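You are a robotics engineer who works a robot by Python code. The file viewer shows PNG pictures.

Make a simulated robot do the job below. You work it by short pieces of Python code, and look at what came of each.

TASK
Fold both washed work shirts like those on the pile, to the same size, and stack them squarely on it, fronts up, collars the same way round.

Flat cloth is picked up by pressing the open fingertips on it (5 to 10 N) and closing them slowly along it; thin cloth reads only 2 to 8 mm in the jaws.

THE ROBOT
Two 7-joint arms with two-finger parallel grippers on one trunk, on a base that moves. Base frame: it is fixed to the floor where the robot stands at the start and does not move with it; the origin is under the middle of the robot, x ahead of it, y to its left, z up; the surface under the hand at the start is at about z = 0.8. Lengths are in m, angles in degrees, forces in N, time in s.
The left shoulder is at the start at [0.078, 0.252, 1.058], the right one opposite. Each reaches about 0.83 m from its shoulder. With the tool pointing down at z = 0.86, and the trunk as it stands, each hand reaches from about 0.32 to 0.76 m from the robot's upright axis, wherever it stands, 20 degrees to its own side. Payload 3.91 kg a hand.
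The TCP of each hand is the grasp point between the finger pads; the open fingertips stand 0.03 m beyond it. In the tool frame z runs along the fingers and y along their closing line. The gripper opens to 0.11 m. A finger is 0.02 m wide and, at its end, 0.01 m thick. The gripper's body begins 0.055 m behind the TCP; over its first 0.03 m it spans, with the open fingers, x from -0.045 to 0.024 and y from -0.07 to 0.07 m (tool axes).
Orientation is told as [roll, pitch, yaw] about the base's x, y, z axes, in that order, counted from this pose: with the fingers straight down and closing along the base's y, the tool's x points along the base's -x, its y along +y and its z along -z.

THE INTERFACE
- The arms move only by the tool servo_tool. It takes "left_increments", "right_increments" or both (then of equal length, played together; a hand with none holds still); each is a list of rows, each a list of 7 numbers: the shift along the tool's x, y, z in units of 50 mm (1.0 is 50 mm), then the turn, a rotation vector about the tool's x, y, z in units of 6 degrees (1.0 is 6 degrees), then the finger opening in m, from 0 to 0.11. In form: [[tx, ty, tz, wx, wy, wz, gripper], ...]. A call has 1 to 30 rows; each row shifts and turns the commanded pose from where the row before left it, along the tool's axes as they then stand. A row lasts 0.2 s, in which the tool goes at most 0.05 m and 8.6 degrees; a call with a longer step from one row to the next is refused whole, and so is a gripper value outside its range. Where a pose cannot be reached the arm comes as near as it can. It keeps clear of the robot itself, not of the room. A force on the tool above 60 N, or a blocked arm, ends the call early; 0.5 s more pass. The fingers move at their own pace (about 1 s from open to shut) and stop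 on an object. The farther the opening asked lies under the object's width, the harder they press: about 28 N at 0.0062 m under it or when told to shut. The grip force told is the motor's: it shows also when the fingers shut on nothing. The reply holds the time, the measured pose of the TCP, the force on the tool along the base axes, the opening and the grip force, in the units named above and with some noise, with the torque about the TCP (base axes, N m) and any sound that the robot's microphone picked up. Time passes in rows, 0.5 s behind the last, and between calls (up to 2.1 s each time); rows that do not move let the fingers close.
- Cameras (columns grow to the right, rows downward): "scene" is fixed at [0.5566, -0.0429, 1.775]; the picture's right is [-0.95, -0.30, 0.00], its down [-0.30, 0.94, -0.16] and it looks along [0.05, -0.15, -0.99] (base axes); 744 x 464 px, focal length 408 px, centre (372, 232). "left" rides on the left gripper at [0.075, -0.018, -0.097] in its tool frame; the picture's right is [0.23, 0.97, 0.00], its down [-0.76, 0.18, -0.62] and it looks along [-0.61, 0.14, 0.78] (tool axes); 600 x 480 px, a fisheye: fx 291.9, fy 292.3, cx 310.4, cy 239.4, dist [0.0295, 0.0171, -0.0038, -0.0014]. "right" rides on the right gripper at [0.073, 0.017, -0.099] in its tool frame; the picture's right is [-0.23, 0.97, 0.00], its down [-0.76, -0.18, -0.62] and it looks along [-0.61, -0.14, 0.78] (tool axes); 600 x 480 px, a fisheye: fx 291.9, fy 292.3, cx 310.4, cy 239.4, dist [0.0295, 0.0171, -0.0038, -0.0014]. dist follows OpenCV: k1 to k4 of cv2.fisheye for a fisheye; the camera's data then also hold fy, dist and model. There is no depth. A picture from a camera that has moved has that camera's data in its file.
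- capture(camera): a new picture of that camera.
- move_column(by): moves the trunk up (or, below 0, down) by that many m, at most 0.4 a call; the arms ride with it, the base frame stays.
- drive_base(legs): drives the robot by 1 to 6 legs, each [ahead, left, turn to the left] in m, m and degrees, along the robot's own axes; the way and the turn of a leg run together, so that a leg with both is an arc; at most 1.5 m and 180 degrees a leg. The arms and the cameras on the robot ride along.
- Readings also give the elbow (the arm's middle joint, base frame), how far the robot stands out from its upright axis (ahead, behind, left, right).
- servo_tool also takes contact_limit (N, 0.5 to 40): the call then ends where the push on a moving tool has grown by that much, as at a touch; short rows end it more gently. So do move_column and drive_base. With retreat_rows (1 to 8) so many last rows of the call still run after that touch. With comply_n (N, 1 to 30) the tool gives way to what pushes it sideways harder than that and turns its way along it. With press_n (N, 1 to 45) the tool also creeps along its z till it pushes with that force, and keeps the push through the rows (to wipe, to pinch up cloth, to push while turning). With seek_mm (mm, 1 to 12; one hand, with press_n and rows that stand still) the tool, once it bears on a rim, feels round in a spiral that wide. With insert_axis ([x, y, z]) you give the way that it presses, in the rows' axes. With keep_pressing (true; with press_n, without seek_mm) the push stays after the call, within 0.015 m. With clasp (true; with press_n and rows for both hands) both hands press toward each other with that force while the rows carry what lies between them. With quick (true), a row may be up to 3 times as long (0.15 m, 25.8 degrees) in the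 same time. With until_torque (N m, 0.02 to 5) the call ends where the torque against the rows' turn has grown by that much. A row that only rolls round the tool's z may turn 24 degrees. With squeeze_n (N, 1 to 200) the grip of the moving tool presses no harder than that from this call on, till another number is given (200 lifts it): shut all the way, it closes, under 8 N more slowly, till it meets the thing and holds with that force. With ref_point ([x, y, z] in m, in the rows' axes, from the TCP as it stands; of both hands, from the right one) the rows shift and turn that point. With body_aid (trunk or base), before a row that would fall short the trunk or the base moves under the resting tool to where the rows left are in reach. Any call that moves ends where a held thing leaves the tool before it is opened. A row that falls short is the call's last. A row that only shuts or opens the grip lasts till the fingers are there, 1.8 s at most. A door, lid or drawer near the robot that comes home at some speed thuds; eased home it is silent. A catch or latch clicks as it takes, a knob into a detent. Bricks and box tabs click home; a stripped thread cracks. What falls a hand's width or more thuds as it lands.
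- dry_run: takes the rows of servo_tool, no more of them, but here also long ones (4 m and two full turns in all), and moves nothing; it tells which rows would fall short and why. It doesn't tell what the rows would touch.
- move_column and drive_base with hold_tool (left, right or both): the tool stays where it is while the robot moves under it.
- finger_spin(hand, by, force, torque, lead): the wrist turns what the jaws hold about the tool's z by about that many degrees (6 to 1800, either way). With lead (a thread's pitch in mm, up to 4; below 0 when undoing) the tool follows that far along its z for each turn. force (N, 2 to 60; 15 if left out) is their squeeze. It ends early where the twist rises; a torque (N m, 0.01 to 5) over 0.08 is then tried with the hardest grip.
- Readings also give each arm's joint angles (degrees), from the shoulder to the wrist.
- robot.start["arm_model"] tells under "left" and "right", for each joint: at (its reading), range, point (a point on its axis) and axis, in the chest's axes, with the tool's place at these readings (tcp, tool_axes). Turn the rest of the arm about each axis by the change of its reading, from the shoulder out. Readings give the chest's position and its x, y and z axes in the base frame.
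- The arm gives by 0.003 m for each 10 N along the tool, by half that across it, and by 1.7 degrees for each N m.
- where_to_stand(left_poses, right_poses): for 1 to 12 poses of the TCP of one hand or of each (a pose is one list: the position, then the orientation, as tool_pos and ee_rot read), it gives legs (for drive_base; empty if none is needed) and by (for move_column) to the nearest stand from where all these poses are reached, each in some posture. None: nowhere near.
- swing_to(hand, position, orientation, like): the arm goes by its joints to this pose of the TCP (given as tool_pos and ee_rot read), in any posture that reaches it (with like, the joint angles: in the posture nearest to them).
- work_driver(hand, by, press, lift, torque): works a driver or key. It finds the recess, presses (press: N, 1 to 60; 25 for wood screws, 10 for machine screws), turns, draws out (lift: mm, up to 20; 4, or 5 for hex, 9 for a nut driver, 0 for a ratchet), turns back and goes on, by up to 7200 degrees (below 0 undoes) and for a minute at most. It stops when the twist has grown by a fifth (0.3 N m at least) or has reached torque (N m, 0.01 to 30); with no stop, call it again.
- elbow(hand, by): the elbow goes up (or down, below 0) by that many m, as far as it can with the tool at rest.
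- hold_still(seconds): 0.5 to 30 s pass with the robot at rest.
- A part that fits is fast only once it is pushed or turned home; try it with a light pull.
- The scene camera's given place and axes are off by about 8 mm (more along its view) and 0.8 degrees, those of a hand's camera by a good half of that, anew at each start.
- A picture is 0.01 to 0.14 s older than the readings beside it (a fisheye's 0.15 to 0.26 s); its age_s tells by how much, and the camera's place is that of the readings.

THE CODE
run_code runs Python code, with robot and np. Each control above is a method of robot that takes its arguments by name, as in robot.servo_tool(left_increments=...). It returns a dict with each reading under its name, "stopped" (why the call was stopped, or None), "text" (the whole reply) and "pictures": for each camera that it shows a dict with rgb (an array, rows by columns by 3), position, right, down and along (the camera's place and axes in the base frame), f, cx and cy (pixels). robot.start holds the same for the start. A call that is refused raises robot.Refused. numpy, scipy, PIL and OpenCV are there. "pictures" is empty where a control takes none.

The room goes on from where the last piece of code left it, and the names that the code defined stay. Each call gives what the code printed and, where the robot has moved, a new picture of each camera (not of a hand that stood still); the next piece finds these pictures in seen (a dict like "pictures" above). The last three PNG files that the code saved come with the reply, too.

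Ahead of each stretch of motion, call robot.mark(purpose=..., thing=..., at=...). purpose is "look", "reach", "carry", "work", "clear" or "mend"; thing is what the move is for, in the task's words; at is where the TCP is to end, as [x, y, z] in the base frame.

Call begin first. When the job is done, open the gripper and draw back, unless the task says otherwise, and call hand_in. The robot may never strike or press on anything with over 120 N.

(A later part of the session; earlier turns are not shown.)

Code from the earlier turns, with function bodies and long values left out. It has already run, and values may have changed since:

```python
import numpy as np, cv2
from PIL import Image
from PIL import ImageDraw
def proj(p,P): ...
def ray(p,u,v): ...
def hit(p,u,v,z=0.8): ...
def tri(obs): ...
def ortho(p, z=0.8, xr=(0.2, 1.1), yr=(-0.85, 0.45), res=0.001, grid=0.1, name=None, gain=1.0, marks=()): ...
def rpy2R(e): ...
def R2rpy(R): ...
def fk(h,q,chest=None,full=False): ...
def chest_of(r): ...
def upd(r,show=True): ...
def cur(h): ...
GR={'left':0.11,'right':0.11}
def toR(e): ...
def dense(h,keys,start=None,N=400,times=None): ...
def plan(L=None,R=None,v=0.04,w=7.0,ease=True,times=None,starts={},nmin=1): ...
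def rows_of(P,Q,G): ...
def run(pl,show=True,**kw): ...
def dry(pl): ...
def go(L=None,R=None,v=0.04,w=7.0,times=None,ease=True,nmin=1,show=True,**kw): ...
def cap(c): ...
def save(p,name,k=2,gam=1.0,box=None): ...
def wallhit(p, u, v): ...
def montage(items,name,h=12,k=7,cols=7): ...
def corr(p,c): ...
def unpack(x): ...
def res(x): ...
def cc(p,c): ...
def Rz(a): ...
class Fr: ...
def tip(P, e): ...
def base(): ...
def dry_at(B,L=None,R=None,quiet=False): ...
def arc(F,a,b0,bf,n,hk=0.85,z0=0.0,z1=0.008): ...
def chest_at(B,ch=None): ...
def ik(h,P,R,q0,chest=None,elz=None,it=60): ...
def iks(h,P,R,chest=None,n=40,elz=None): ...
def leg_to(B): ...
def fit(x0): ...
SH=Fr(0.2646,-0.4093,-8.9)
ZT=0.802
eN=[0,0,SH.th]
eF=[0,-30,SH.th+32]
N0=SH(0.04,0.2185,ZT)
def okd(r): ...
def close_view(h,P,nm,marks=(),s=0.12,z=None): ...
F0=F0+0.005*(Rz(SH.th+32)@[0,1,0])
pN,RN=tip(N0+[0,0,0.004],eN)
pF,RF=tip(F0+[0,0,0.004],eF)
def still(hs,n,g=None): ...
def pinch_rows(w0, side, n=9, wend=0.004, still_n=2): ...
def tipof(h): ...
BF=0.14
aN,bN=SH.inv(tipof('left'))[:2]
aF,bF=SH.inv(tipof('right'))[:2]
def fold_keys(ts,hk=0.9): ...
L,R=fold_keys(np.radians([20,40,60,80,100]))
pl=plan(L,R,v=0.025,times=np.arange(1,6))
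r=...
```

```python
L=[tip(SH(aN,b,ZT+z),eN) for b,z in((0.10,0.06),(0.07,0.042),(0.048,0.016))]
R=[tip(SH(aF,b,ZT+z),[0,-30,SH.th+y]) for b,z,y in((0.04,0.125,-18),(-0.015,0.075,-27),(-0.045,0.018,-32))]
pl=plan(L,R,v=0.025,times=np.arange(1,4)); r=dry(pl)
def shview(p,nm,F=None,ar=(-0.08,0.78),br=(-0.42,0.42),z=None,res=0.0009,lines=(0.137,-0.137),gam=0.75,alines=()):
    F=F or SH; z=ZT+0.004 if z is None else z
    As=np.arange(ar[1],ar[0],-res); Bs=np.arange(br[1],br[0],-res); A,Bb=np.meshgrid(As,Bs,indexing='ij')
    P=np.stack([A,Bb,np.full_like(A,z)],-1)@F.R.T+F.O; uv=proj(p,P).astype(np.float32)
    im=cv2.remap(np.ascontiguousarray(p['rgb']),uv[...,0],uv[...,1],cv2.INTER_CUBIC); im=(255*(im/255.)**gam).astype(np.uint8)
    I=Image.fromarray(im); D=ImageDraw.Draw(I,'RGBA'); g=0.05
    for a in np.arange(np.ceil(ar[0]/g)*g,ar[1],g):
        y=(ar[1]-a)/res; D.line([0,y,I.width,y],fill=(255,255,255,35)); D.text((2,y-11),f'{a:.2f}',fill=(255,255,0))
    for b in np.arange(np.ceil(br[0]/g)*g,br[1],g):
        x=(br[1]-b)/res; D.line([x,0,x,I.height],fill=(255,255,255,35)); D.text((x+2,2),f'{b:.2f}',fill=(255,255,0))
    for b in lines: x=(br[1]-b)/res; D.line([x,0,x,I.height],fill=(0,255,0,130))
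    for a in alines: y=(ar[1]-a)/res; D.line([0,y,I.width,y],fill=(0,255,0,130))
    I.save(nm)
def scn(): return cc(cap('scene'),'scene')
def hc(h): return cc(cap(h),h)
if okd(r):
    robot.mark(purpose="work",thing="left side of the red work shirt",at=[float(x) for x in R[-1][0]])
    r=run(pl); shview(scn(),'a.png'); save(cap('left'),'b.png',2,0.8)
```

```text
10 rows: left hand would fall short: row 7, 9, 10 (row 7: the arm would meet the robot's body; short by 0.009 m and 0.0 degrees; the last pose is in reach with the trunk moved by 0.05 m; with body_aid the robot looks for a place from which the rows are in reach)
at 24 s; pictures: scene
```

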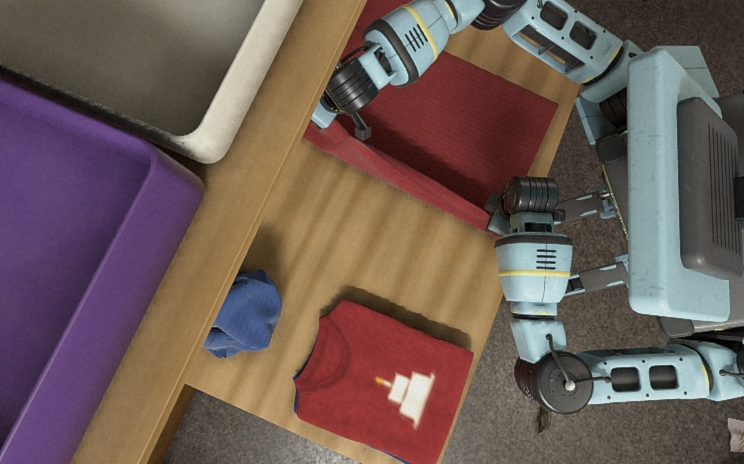

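```python
for pt,ro in((15,0),(0,-12),(12,-8),(25,0)):
    L=[tip(SH(aN,b,ZT+z),[ro*f,pt*f,SH.th]) for b,z,f in((0.10,0.06,0.4),(0.07,0.042,0.8),(0.048,0.016,1))]
    pl=plan(L,R,v=0.025,times=np.arange(1,4)); print(pt,ro,L[-1][1][:,2].round(2)); r=dry(pl)
```

```text
15 0 [-0.26  0.04 -0.97]
10 rows: left hand would fall short: row 5, 6, 7, 8, 9, 10 (row 5: the arm would meet the robot's body; short by 0.005 m and 1.0 degrees; no clear posture reaches the last pose from here; it does with the base -0.071 m ahead and -0.071 to the left; it does with the tool turned by [-14.0, 2.0, 4.0] degrees about the base axes; with body_aid the robot looks for a place from which the rows are in reach)
0 -12 [-0.03 -0.21 -0.98]
10 rows: every row is in reach
12 -8 [-0.22 -0.11 -0.97]
10 rows: left hand would fall short: row 9, 10 (row 9: the arm would meet the robot's body; short by 0.006 m and 0.0 degrees; the last pose is in reach with the trunk moved by 0.05 m; with body_aid the robot looks for a place from which the rows are in reach)
25 0 [-0.42  0.07 -0.91]
10 rows: left hand would fall short: row 5, 6, 7, 8, 9, 10 (row 5: the arm would meet the robot's body; short by 0.011 m and 3.0 degrees; no clear posture reaches the last pose from here; it does with the base -0.071 m ahead and -0.071 to the left; it does with the tool turned by [-27.0, 4.0, 13.0] degrees about the base axes; with body_aid the robot looks for a place from which the rows are in reach)
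at 24 s; pictures: scene
```

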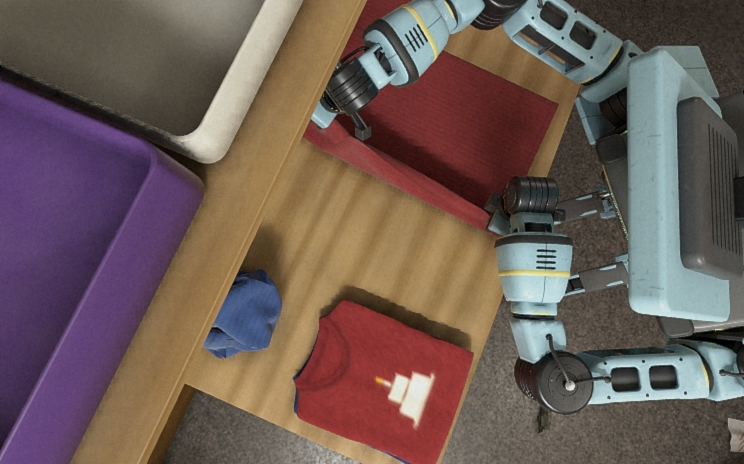

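```python
L=[tip(SH(aN,b,ZT+z),[-12*f,0,SH.th]) for b,z,f in((0.10,0.06,0.4),(0.07,0.042,0.8),(0.048,0.016,1))]
pl=plan(L,R,v=0.025,times=np.arange(1,4))
robot.mark(purpose="work",thing="left side of the red work shirt",at=[float(x) for x in R[-1][0]])
r=run(pl); shview(scn(),'a.png'); save(cap('left'),'b.png',2,0.8)
```

```text
t 26.2 stopped: None
  left [0.3133, -0.3622, 0.8477] [-12.1, 0.3, -8.6] F [0.3, 0.3, 0.1] w 0.005 g 5.2 q [116.0, -10.7, -89.4, 99.5, -91.5, 81.6, -110.7] el [0.2268, -0.029, 1.022]
  right [0.7436, -0.5214, 0.8514] [-0.3, -30.0, -40.9] F [-0.4, -0.7, 0.4] w 0.0042 g 6.6 q [136.9, 61.0, -117.9, 86.9, 67.7, -80.6, 102.8] el [0.4781, -0.6871, 1.0902]
   left joints allow a turn about the tool's z of: [60.0, -280.0] | right joints allow a turn about the tool's z of: [70.0, -270.0] | robot x, y, heading: [-0.0241, -0.3744, 32.1]
at 26 s; pictures: scene, right, left, a.png, b.png
```

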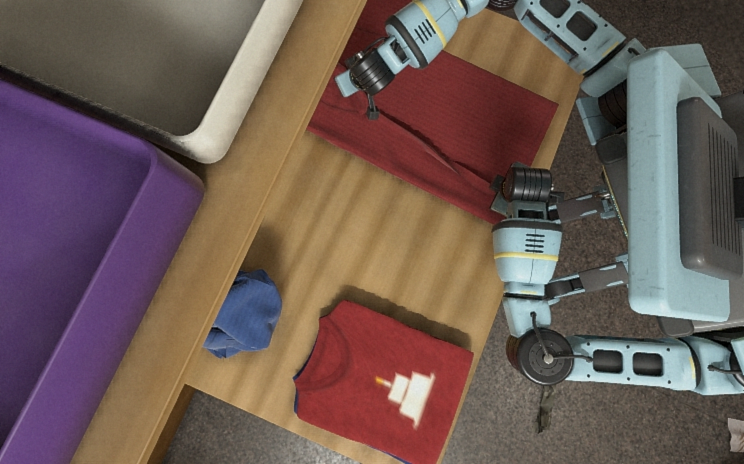

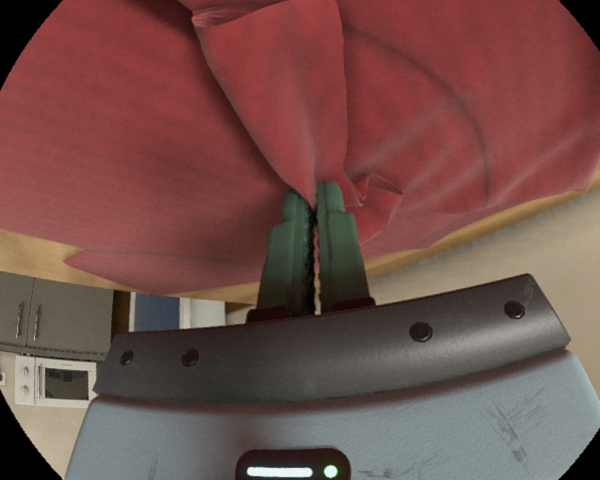

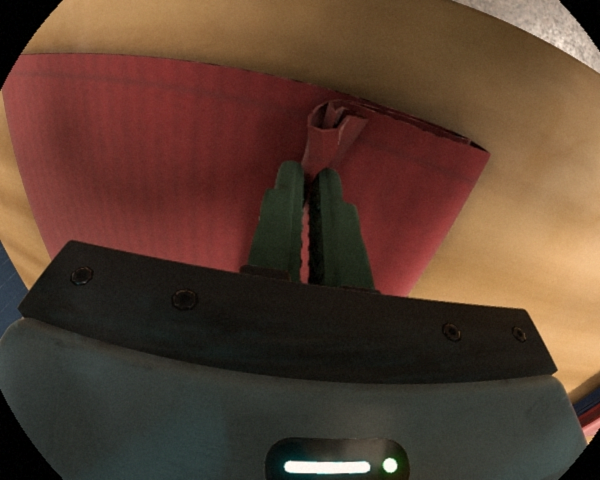

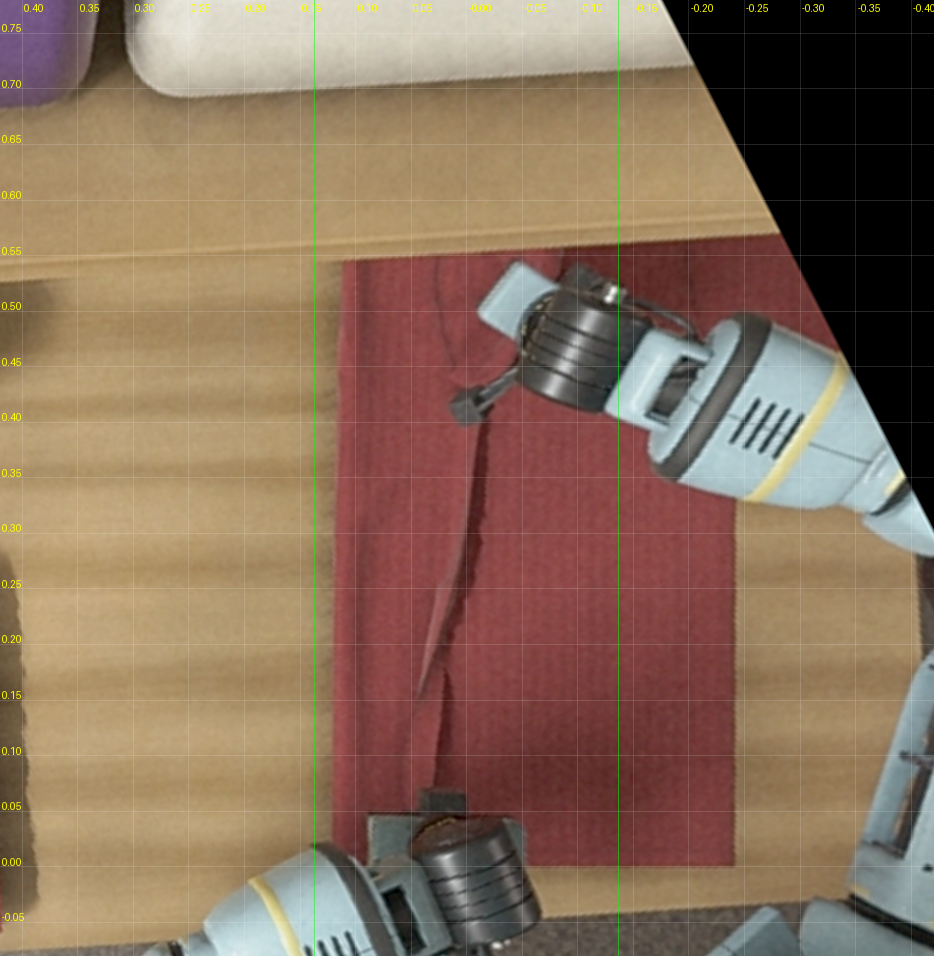

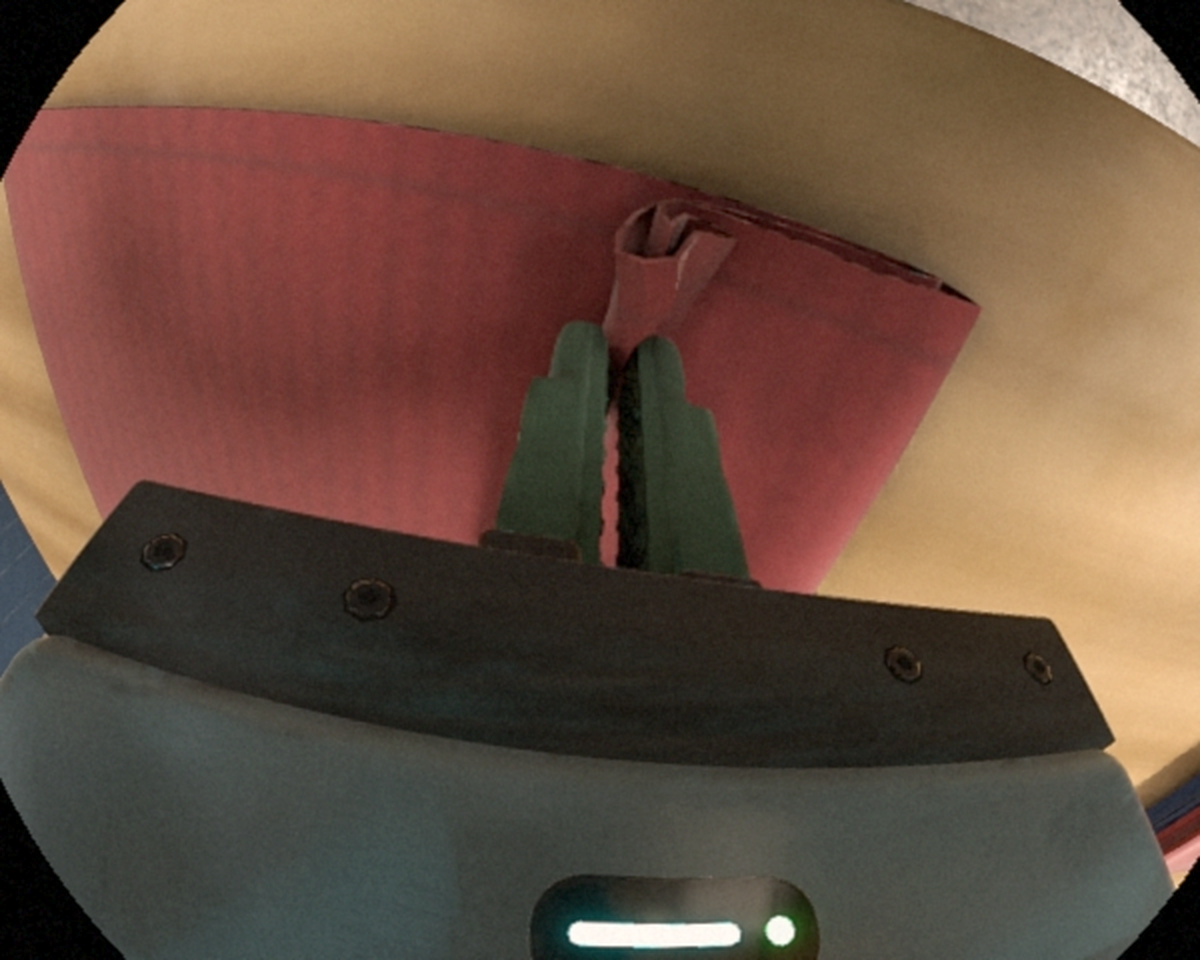

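```python
L=[tip(SH(aN,b,ZT+z),[ro,0,SH.th]) for b,z,ro in((0.085,0.045,-8),(0.13,0.056,-4),(0.105,0.045,-6),(0.083,0.014,-8))]
R=[tip(SH(aF,b,ZT+z),[0,-30,SH.th+y]) for b,z,y in((0.02,0.09,-25),(0.11,0.125,-10),(0.05,0.095,-22),(0.008,0.016,-32))]
pl=plan(L,R,v=0.03,times=np.arange(1,5)); r=dry(pl)
if okd(r):
    robot.mark(purpose="mend",thing="left side fold of the red work shirt",at=[float(x) for x in R[-1][0]])
    r=run(pl); shview(scn(),'a.png'); shview(hc('right'),'b.png',ar=(0.3,0.8),br=(-0.3,0.3))
```

```text
14 rows: every row is in reach
t 29.5 stopped: None
  left [0.318, -0.3289, 0.8457] [-8.0, -0.2, -9.0] F [0.3, 0.0, 0.5] w 0.005 g 5.8 q [117.5, -7.5, -90.2, 101.4, -92.1, 84.0, -112.3] el [0.2221, -0.011, 1.029]
  right [0.7524, -0.47, 0.8499] [-0.1, -29.9, -40.7] F [-0.4, -0.7, 0.7] w 0.0042 g 6.7 q [133.6, 53.1, -114.9, 81.1, 69.3, -81.4, 104.3] el [0.4948, -0.6431, 1.0867]
   left joints allow a turn about the tool's z of: [60.0, -280.0] | right joints allow a turn about the tool's z of: [70.0, -280.0] | robot x, y, heading: [-0.0241, -0.3744, 32.1]
at 30 s; pictures: scene, right, left, a.png, b.png
```

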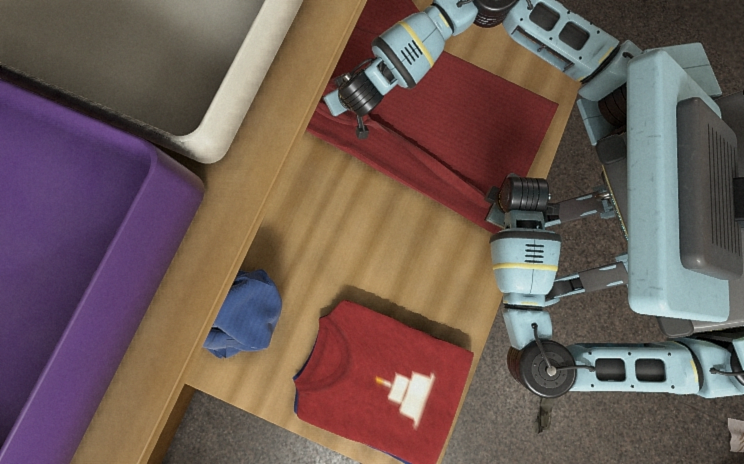

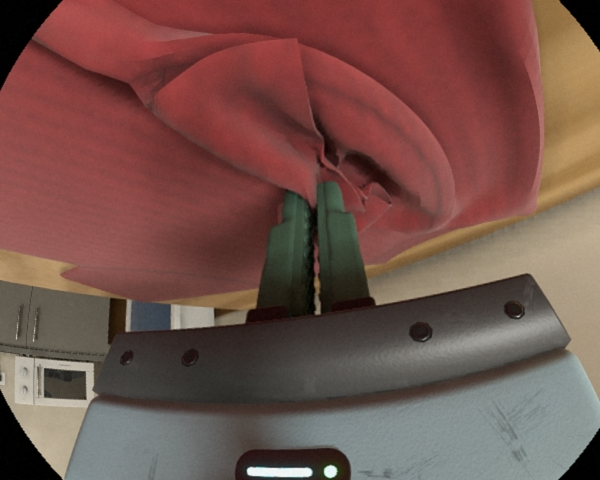

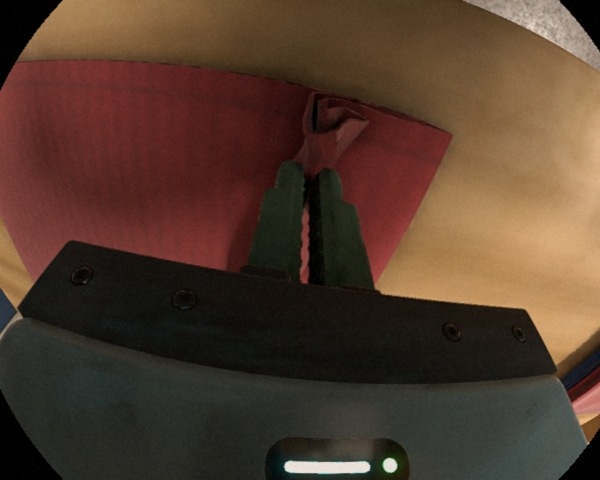

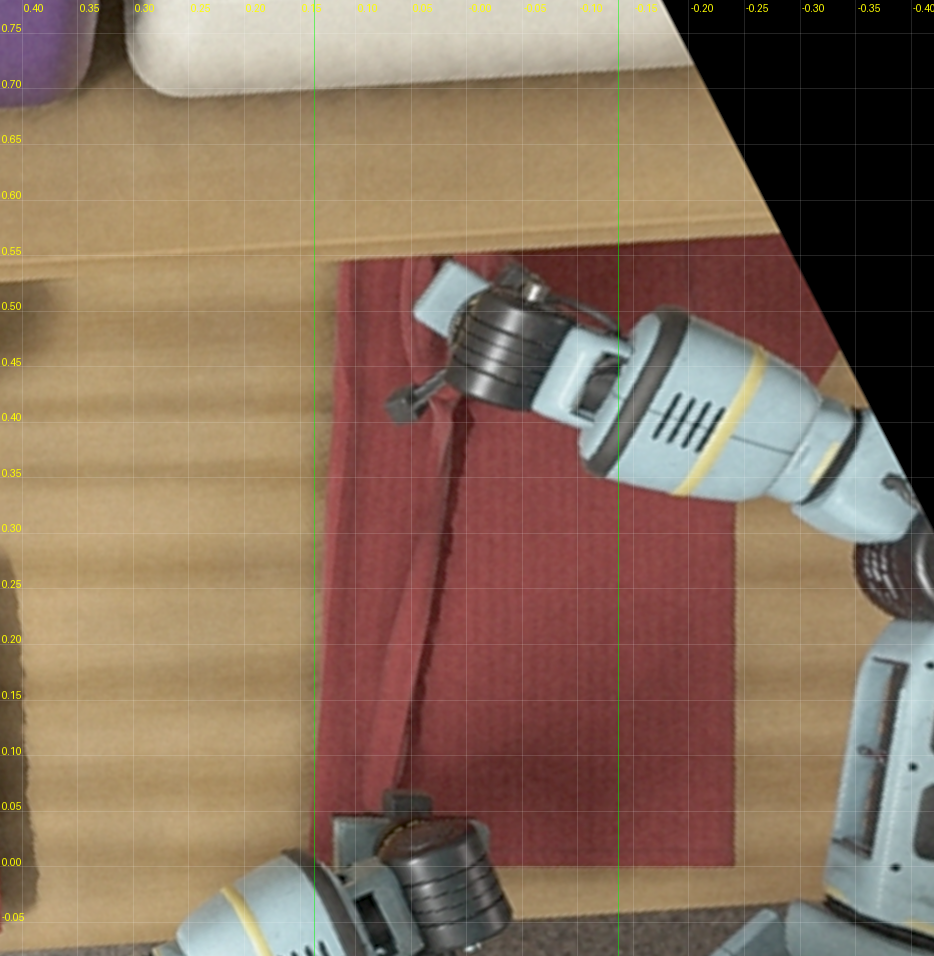

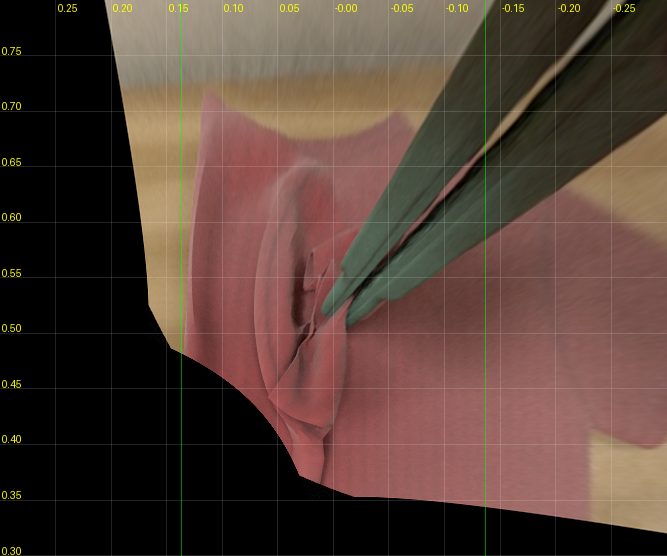

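```python
L=[tip(SH(aN,b,ZT+z),[ro,0,SH.th]) for b,z,ro in((0.11,0.04,-5),(0.14,0.05,0),(0.16,0.045,0))]
R=[tip(SH(aF,b,ZT+z),[0,-30,SH.th+y]) for b,z,y in((0.05,0.10,-22),(0.13,0.145,-3),(0.205,0.135,14))]
pl=plan(L,R,v=0.03,times=np.arange(1,4)); r=dry(pl)
if okd(r):
    robot.mark(purpose="mend",thing="left side fold of the red work shirt",at=[float(x) for x in R[-1][0]])
    r=run(pl); shview(scn(),'a.png')
```

```text
10 rows: every row is in reach
t 32.1 stopped: None
  left [0.3292, -0.2577, 0.8772] [-0.2, 0.1, -9.1] F [0.4, 0.3, -0.1] w 0.005 g 5.2 q [123.0, -0.7, -88.8, 103.7, -89.1, 90.9, -116.7] el [0.208, 0.0269, 1.0613]
  right [0.7796, -0.2863, 0.9683] [0.4, -30.1, 4.6] F [-1.0, -0.6, 0.0] w 0.0042 g 6.5 q [138.1, 35.6, -105.9, 64.6, 79.1, -72.4, 58.6] el [0.5031, -0.5441, 1.128]
   left joints allow a turn about the tool's z of: [50.0, -290.0] | right joints allow a turn about the tool's z of: [110.0, -230.0] | robot x, y, heading: [-0.0241, -0.3745, 32.1]
at 33 s; pictures: scene, right, left, a.png
```

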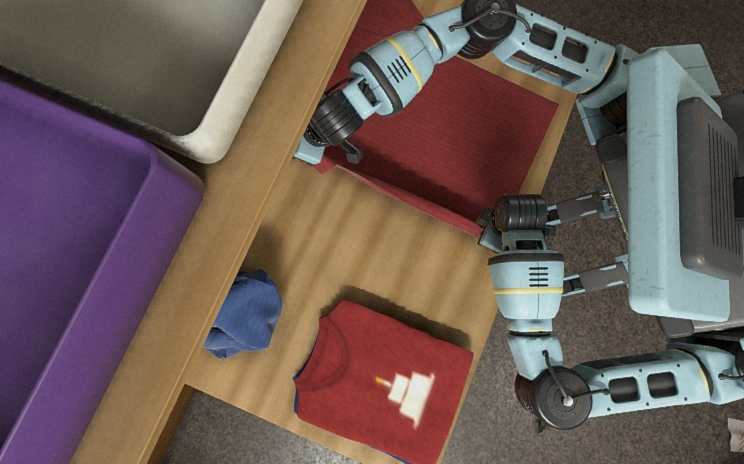

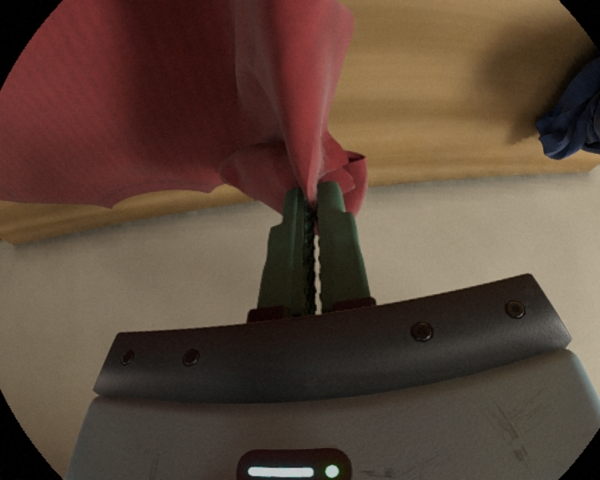

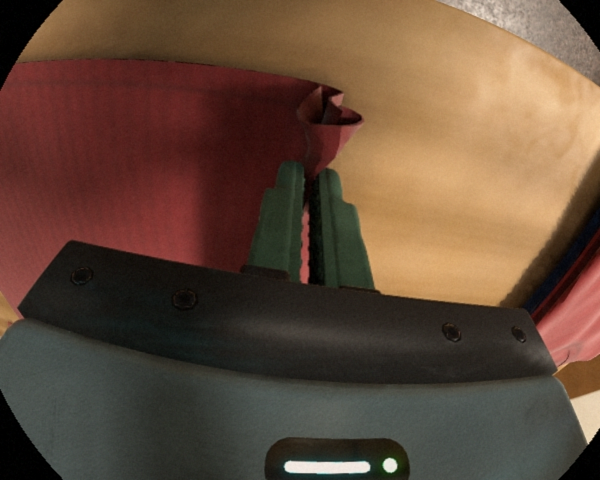

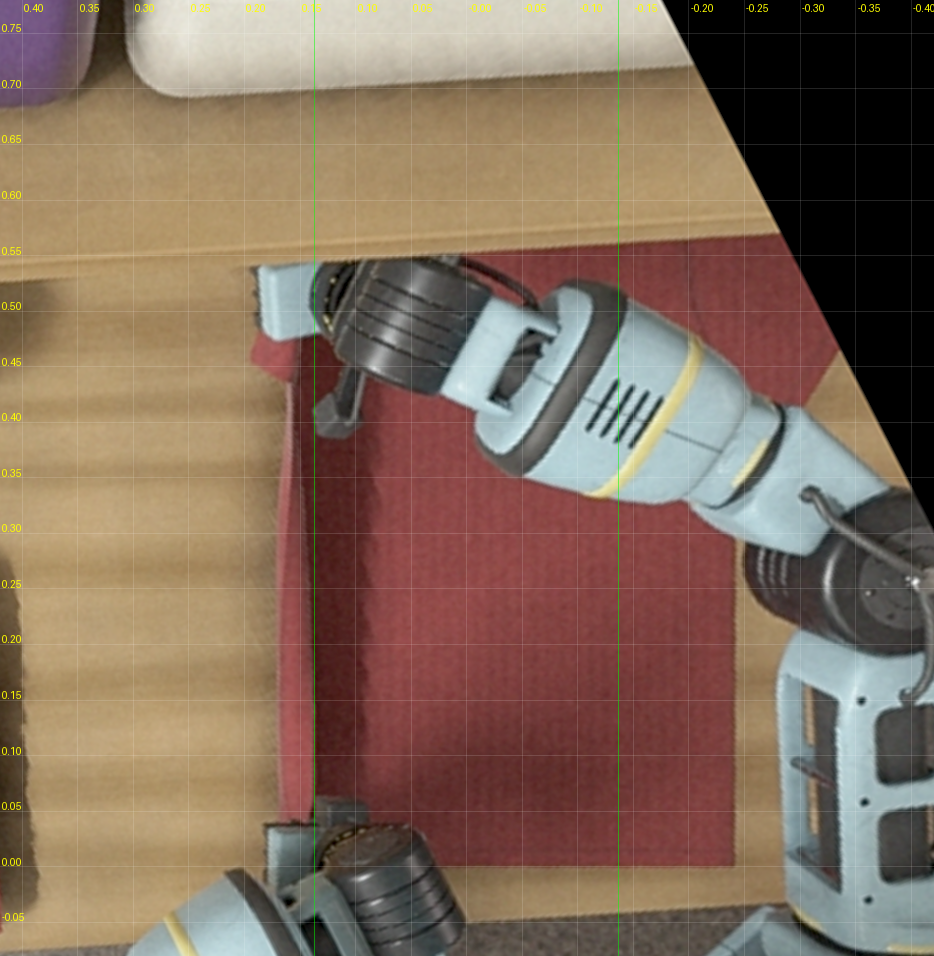

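```python
L=[tip(SH(aN,b,ZT+z),[ro,0,SH.th]) for b,z,ro in((0.175,0.032,0),(0.165,0.038,0),(0.138,0.05,-2),(0.105,0.038,-6),(0.08,0.014,-8))]
R=[tip(SH(aF,b,ZT+z),[0,-30,SH.th+y]) for b,z,y in((0.255,0.085,24),(0.20,0.105,12),(0.135,0.125,0),(0.065,0.085,-17),(-0.002,0.016,-32))]
pl=plan(L,R,v=0.028,times=np.arange(1,6)); r=dry(pl)
if okd(r):
    robot.mark(purpose="work",thing="left side of the red work shirt",at=[float(x) for x in R[-1][0]])
    r=run(pl); shview(scn(),'a.png'); shview(hc('right'),'b.png',ar=(0.3,0.8),br=(-0.3,0.3))
```

```text
15 rows: every row is in reach
t 36.8 stopped: None
  left [0.3177, -0.3327, 0.8451] [-7.8, -0.2, -8.7] F [0.0, 0.5, -0.2] w 0.005 g 5.0 q [118.0, -8.2, -90.9, 101.1, -91.8, 83.3, -111.6] el [0.224, -0.014, 1.0329]
  right [0.7505, -0.4801, 0.8493] [-0.1, -29.9, -40.9] F [-0.3, -0.3, 0.3] w 0.0042 g 6.5 q [134.3, 54.5, -116.0, 82.2, 69.3, -80.9, 104.3] el [0.492, -0.6511, 1.0899]
   left joints allow a turn about the tool's z of: [60.0, -280.0] | right joints allow a turn about the tool's z of: [70.0, -280.0] | robot x, y, heading: [-0.0241, -0.3744, 32.1]
at 37 s; pictures: scene, right, left, a.png, b.png
```

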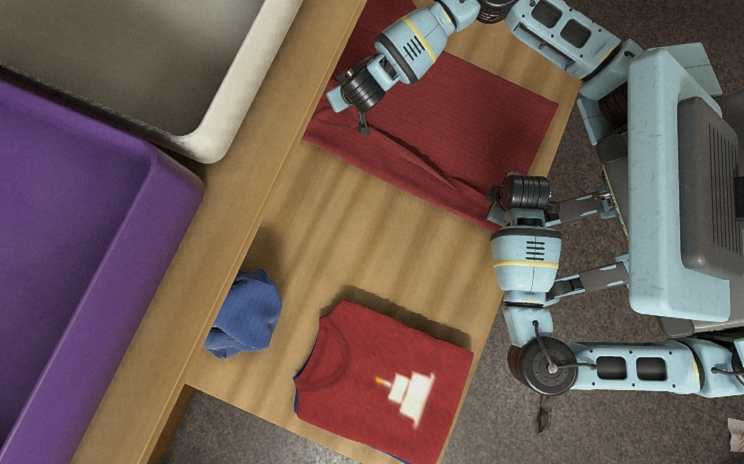

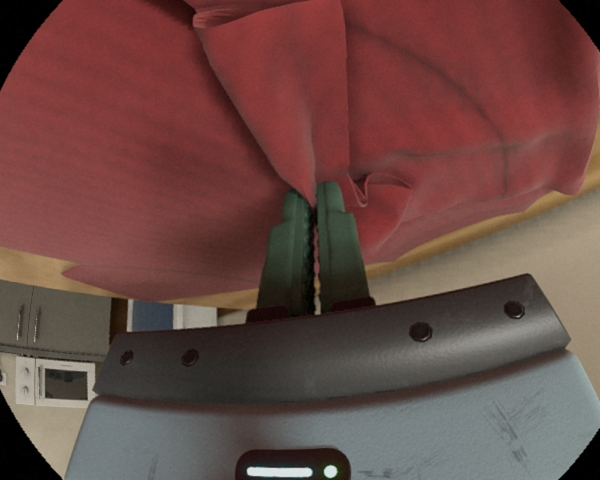

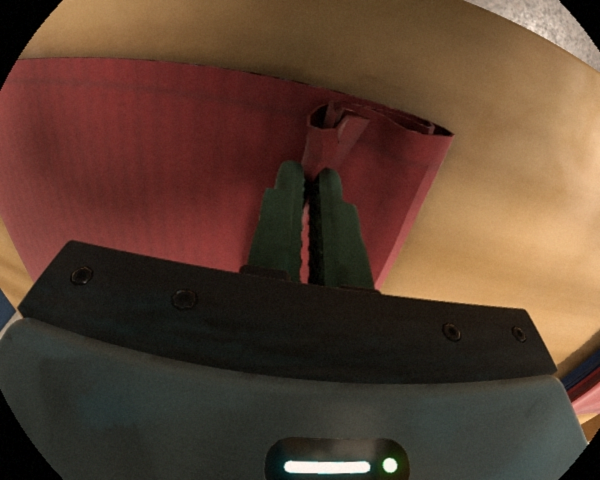

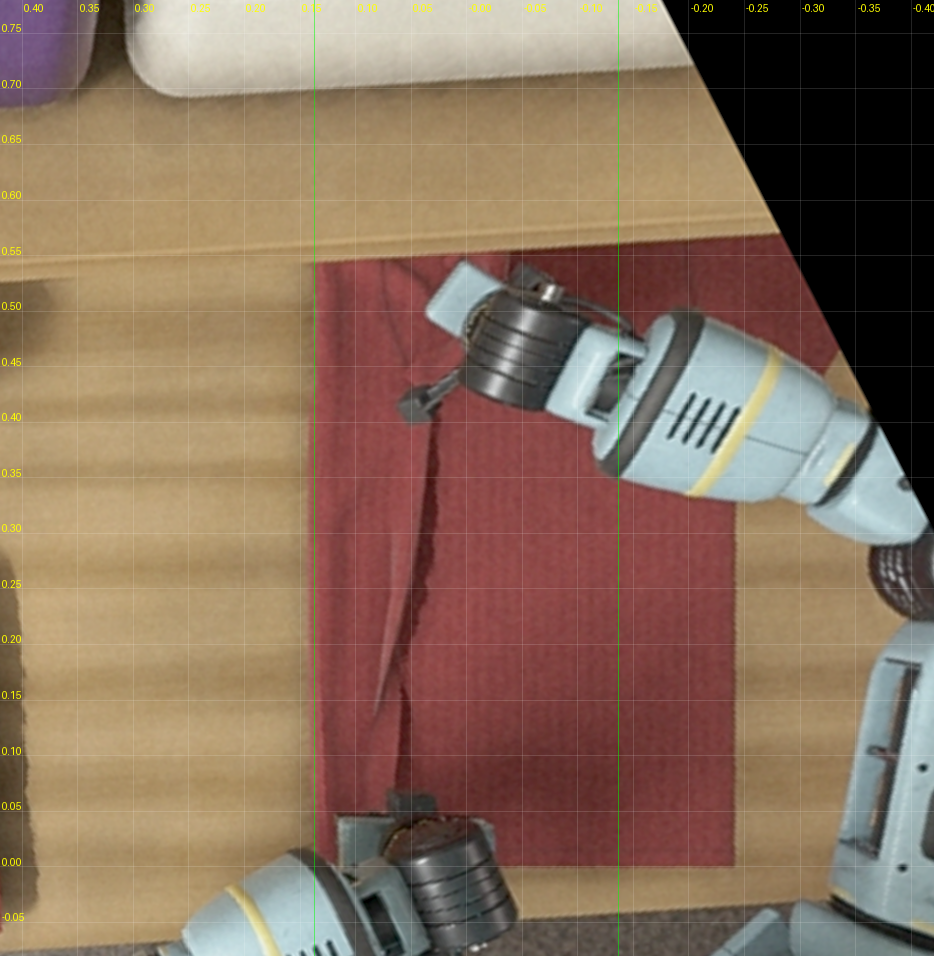

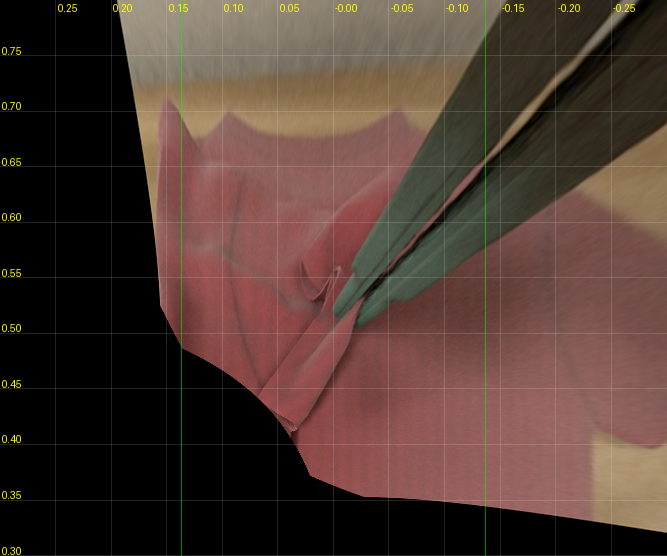

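```python
tN=tipof('left'); tF=tipof('right'); yF=Rz(SH.th-32)@[0,1,0]; yN=Rz(SH.th)@[0,1,0]
def at(P,z): return np.array([P[0],P[1],ZT+z])
L=[tip(at(tN-0.010*yN,0.012),[-8,0,SH.th])+(0.025,),tip(at(tN-0.035*yN,0.011),[-14,0,SH.th])+(0.028,),tip(at(tN-0.06*yN,0.013),[-20,0,SH.th])+(0.028,),tip(at(tN-0.065*yN,0.04),[-21,0,SH.th])+(0.03,),tip(at(tN+[0.03,-0.02,0],0.15),[-15,0,SH.th])+(0.045,)]
eF2=[0,-30,SH.th-32]
R=[tip(at(tF-0.010*yF,0.013),eF2)+(0.025,),tip(at(tF-0.04*yF,0.011),eF2)+(0.028,),tip(at(tF-0.075*yF,0.012),eF2)+(0.028,),tip(at(tF-0.09*yF,0.04),eF2)+(0.03,),tip(at(tF+[-0.15,-0.10,0],0.18),[0,-20,SH.th-10])+(0.045,)]
pl1=plan(L[:1],R[:1],v=0.005,ease=False,nmin=3)
pl=plan(L,R,v=0.025,times=np.array([1,2,3,4,7])); r=dry(pl)
if okd(r):
    robot.mark(purpose="clear",thing="left side of the red work shirt",at=[float(x) for x in R[-1][0]])
    p2=plan(L[1:],R[1:],v=0.025,times=np.array([1,2,3,6]),starts={'left':L[0][:2],'right':R[0][:2]})
    def join(*pls): return {h:tuple(np.concatenate([pls[0][h][i]]+[p[h][i][1:] for p in pls[1:]]) for i in range(3)) for h in pls[0]}
    for h in p2: p2[h][2][:]=np.maximum(p2[h][2],0.025)
    r=run(join(pl1,p2)); shview(scn(),'a.png'); shview(hc('right'),'b.png')
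```

```text
13 rows: every row is in reach
t 40.4 stopped: None
  left [0.3487, -0.3494, 0.9812] [-14.9, 0.4, -9.2] F [0.2, 0.1, -0.4] w 0.0456 g 0.1 q [125.9, -11.6, -74.7, 89.8, -79.0, 91.6, -117.8] el [0.229, -0.032, 1.0861]
  right [0.6021, -0.5864, 1.014] [-0.3, -20.1, -18.6] F [-0.2, -0.4, 0.3] w 0.0448 g 0.0 q [156.5, 87.2, -100.3, 116.4, 81.6, -106.6, 75.3] el [0.3861, -0.8071, 1.0801]
   left joints allow a turn about the tool's z of: [50.0, -190.0] | right joints allow a turn about the tool's z of: [90.0, -240.0] | robot x, y, heading: [-0.0241, -0.3744, 32.1]
at 40 s; pictures: scene, right, left, a.png, b.png
```

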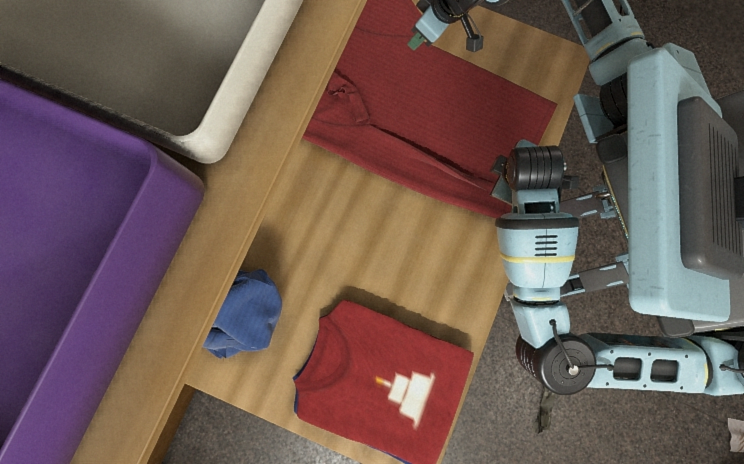

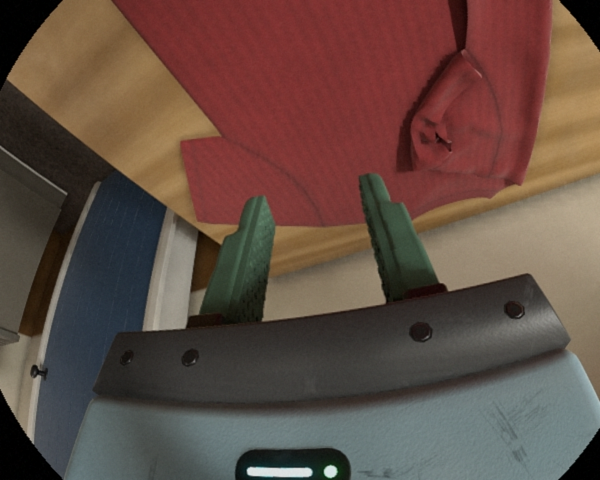

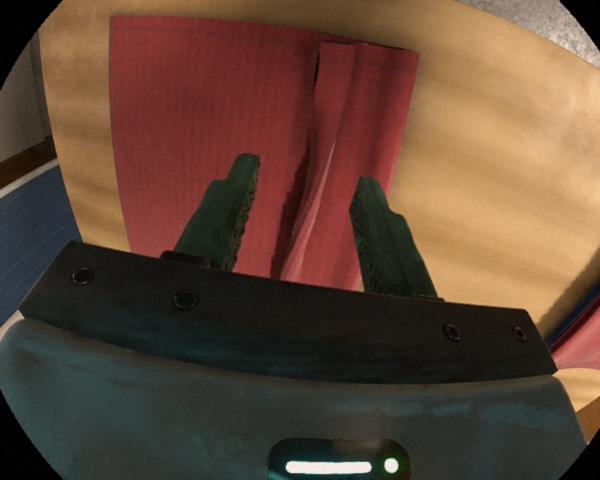

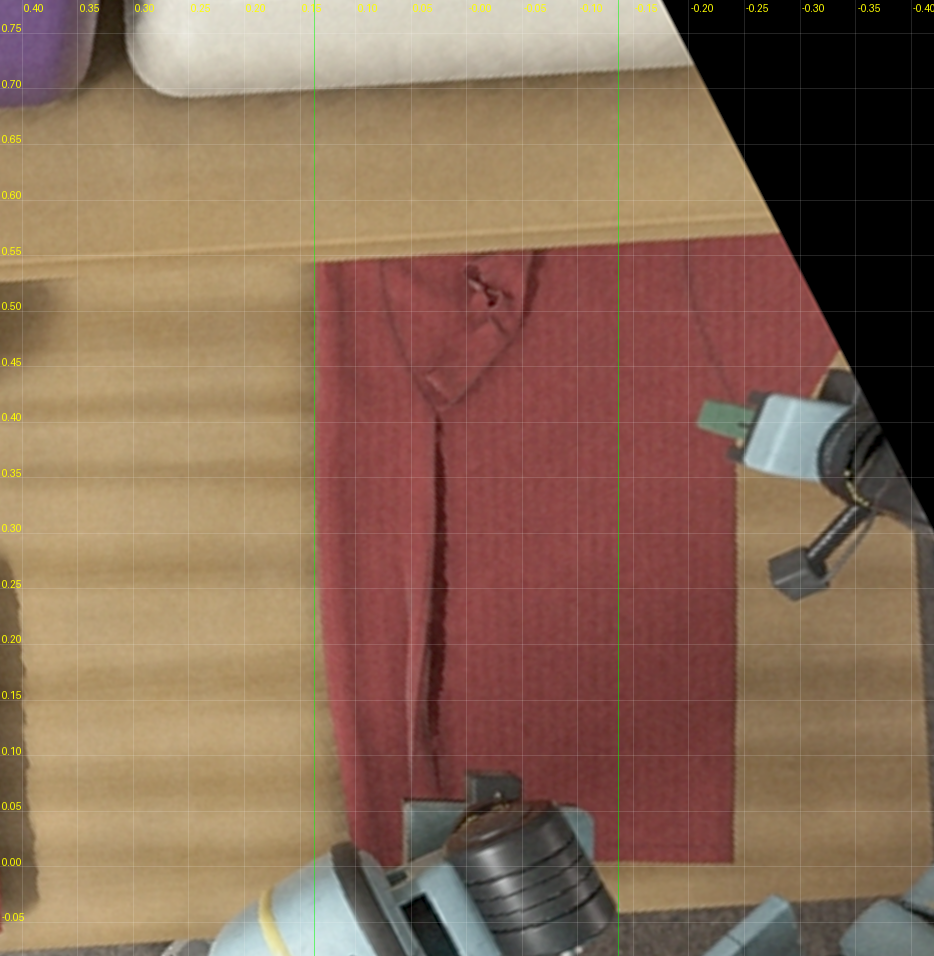

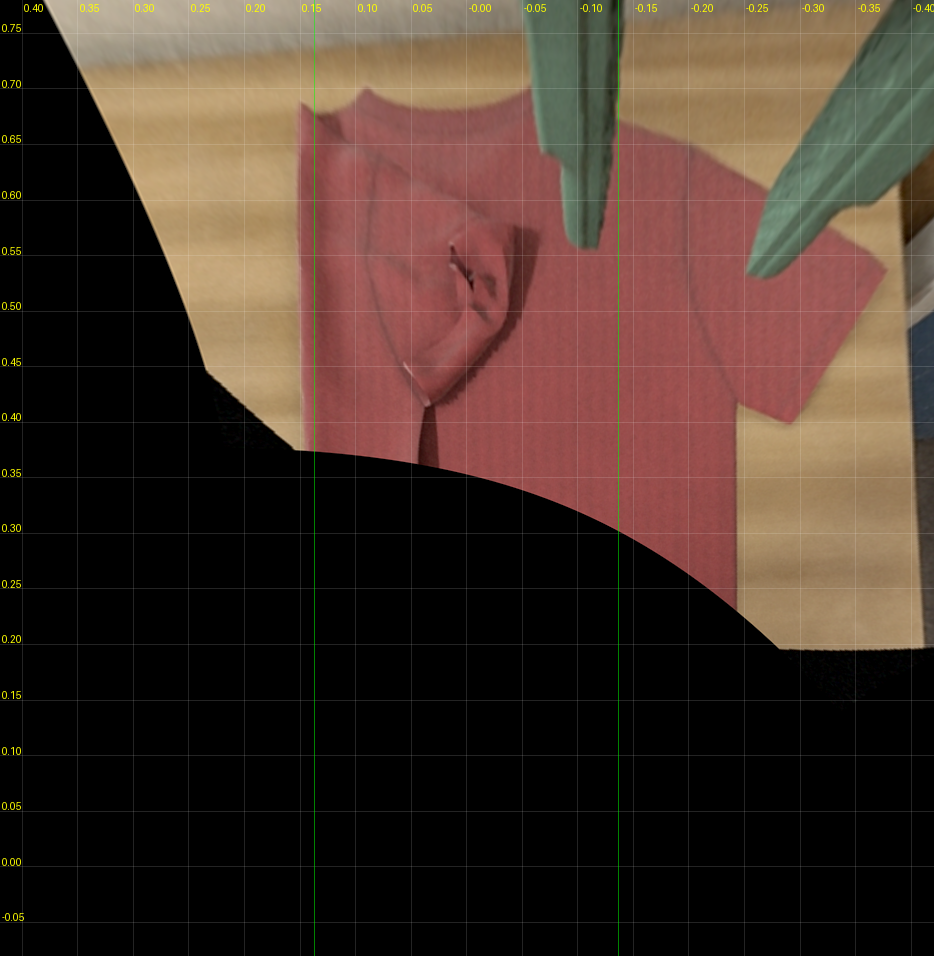

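```python
shview(hc('left'),'a.png',ar=(-0.06,0.3),br=(-0.28,0.22),res=0.0005)
save(cap('left'),'b.png',5,0.7,box=(270,10,450,200))
```

```text
at 40 s; pictures: a.png, b.png
```

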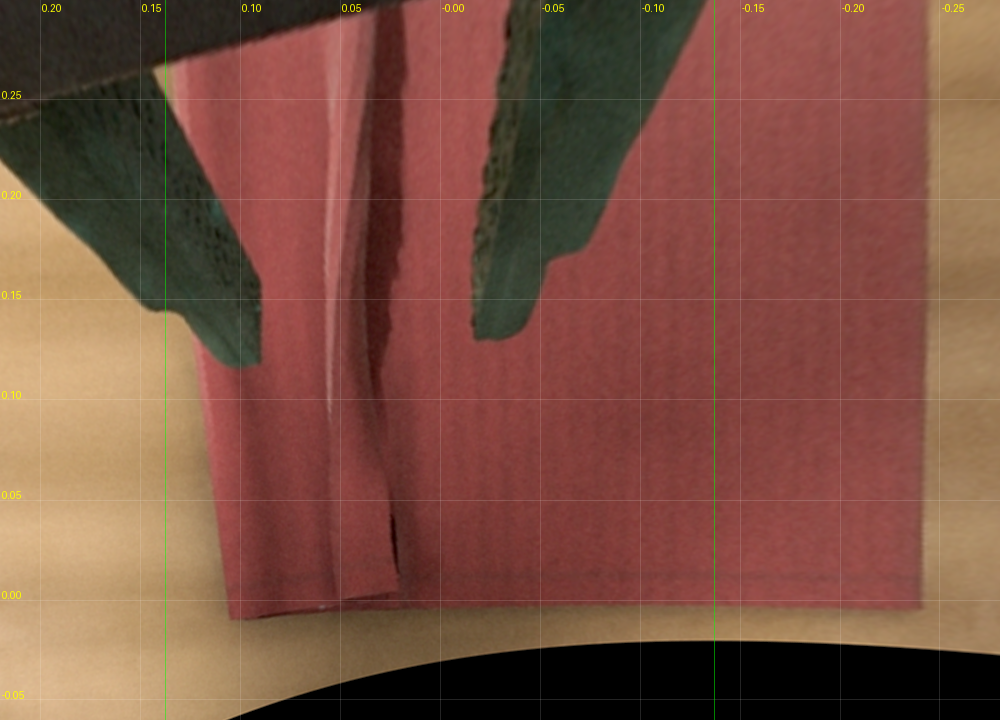

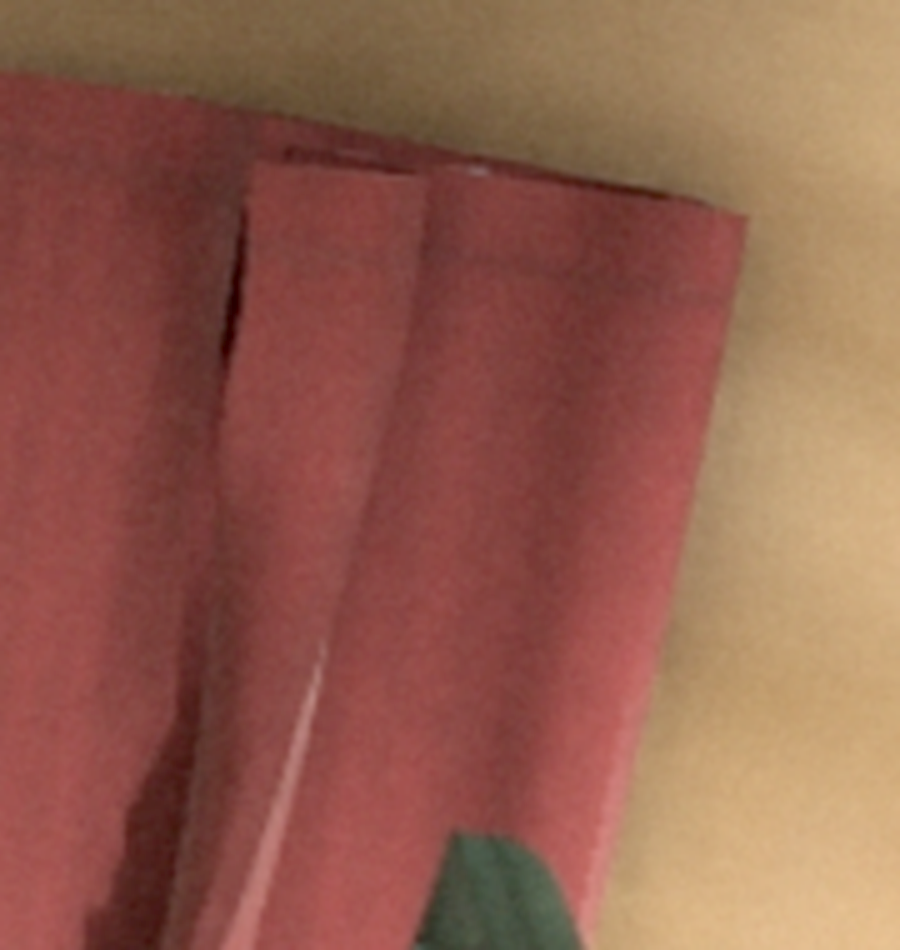

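```python
def join(*pls): return {h:tuple(np.concatenate([pls[0][h][i]]+[p[h][i][1:] for p in pls[1:]]) for i in range(3)) for h in pls[0]}
B=[-0.025,-0.345,-48]
def after(B,h): return [float(x) for x in Fr(*B)(*Fr(*base()).inv(cur(h)[0]))]
eN=[0,0,SH.th]; eF=[0,-30,SH.th-32]
Rk=[tip(SH(0.04,-0.22,ZT+0.1),eN),tip(SH(0.04,-0.22,ZT),eN),tip(SH(0.04,-0.13,ZT+0.06),eN),tip(SH(0.04,-0.06,ZT+0.014),[10,0,SH.th])]
Lk=[tip(SH(0.49,-0.32,ZT+0.1),eF),tip(SH(0.49,-0.32,ZT),eF),tip(SH(0.5,-0.13,ZT+0.13),[0,-30,SH.th]),tip(SH(0.5,0.02,ZT+0.016),[0,-30,SH.th+32])]
r=dry_at(B,Lk,Rk)
if okd(r):
    robot.mark(purpose="reach",thing="right side of the red work shirt",at=after(B,'left'))
    r=upd(robot.drive_base(legs=[leg_to(B)]))
```

```text
[-0.025, -0.345, -48] every row is in reach
t 44.3 stopped: None
  left [0.0651, -0.7093, 0.9809] [-14.9, 0.4, -89.4] F [0.0, -0.1, -0.2] w 0.0456 g 0.0 q [125.9, -11.6, -74.7, 89.8, -79.1, 91.6, -117.8] el [0.3571, -0.5381, 1.0859]
  right [-0.1258, -0.9993, 1.0136] [-0.2, -20.2, -99.0] F [-0.3, 0.2, 0.3] w 0.0448 g 0.1 q [156.5, 87.3, -100.4, 116.4, 81.5, -106.5, 75.4] el [-0.3801, -0.8229, 1.0789]
   robot x, y, heading: [-0.0259, -0.3452, -48.7]
at 44 s; pictures: scene, right, left
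```

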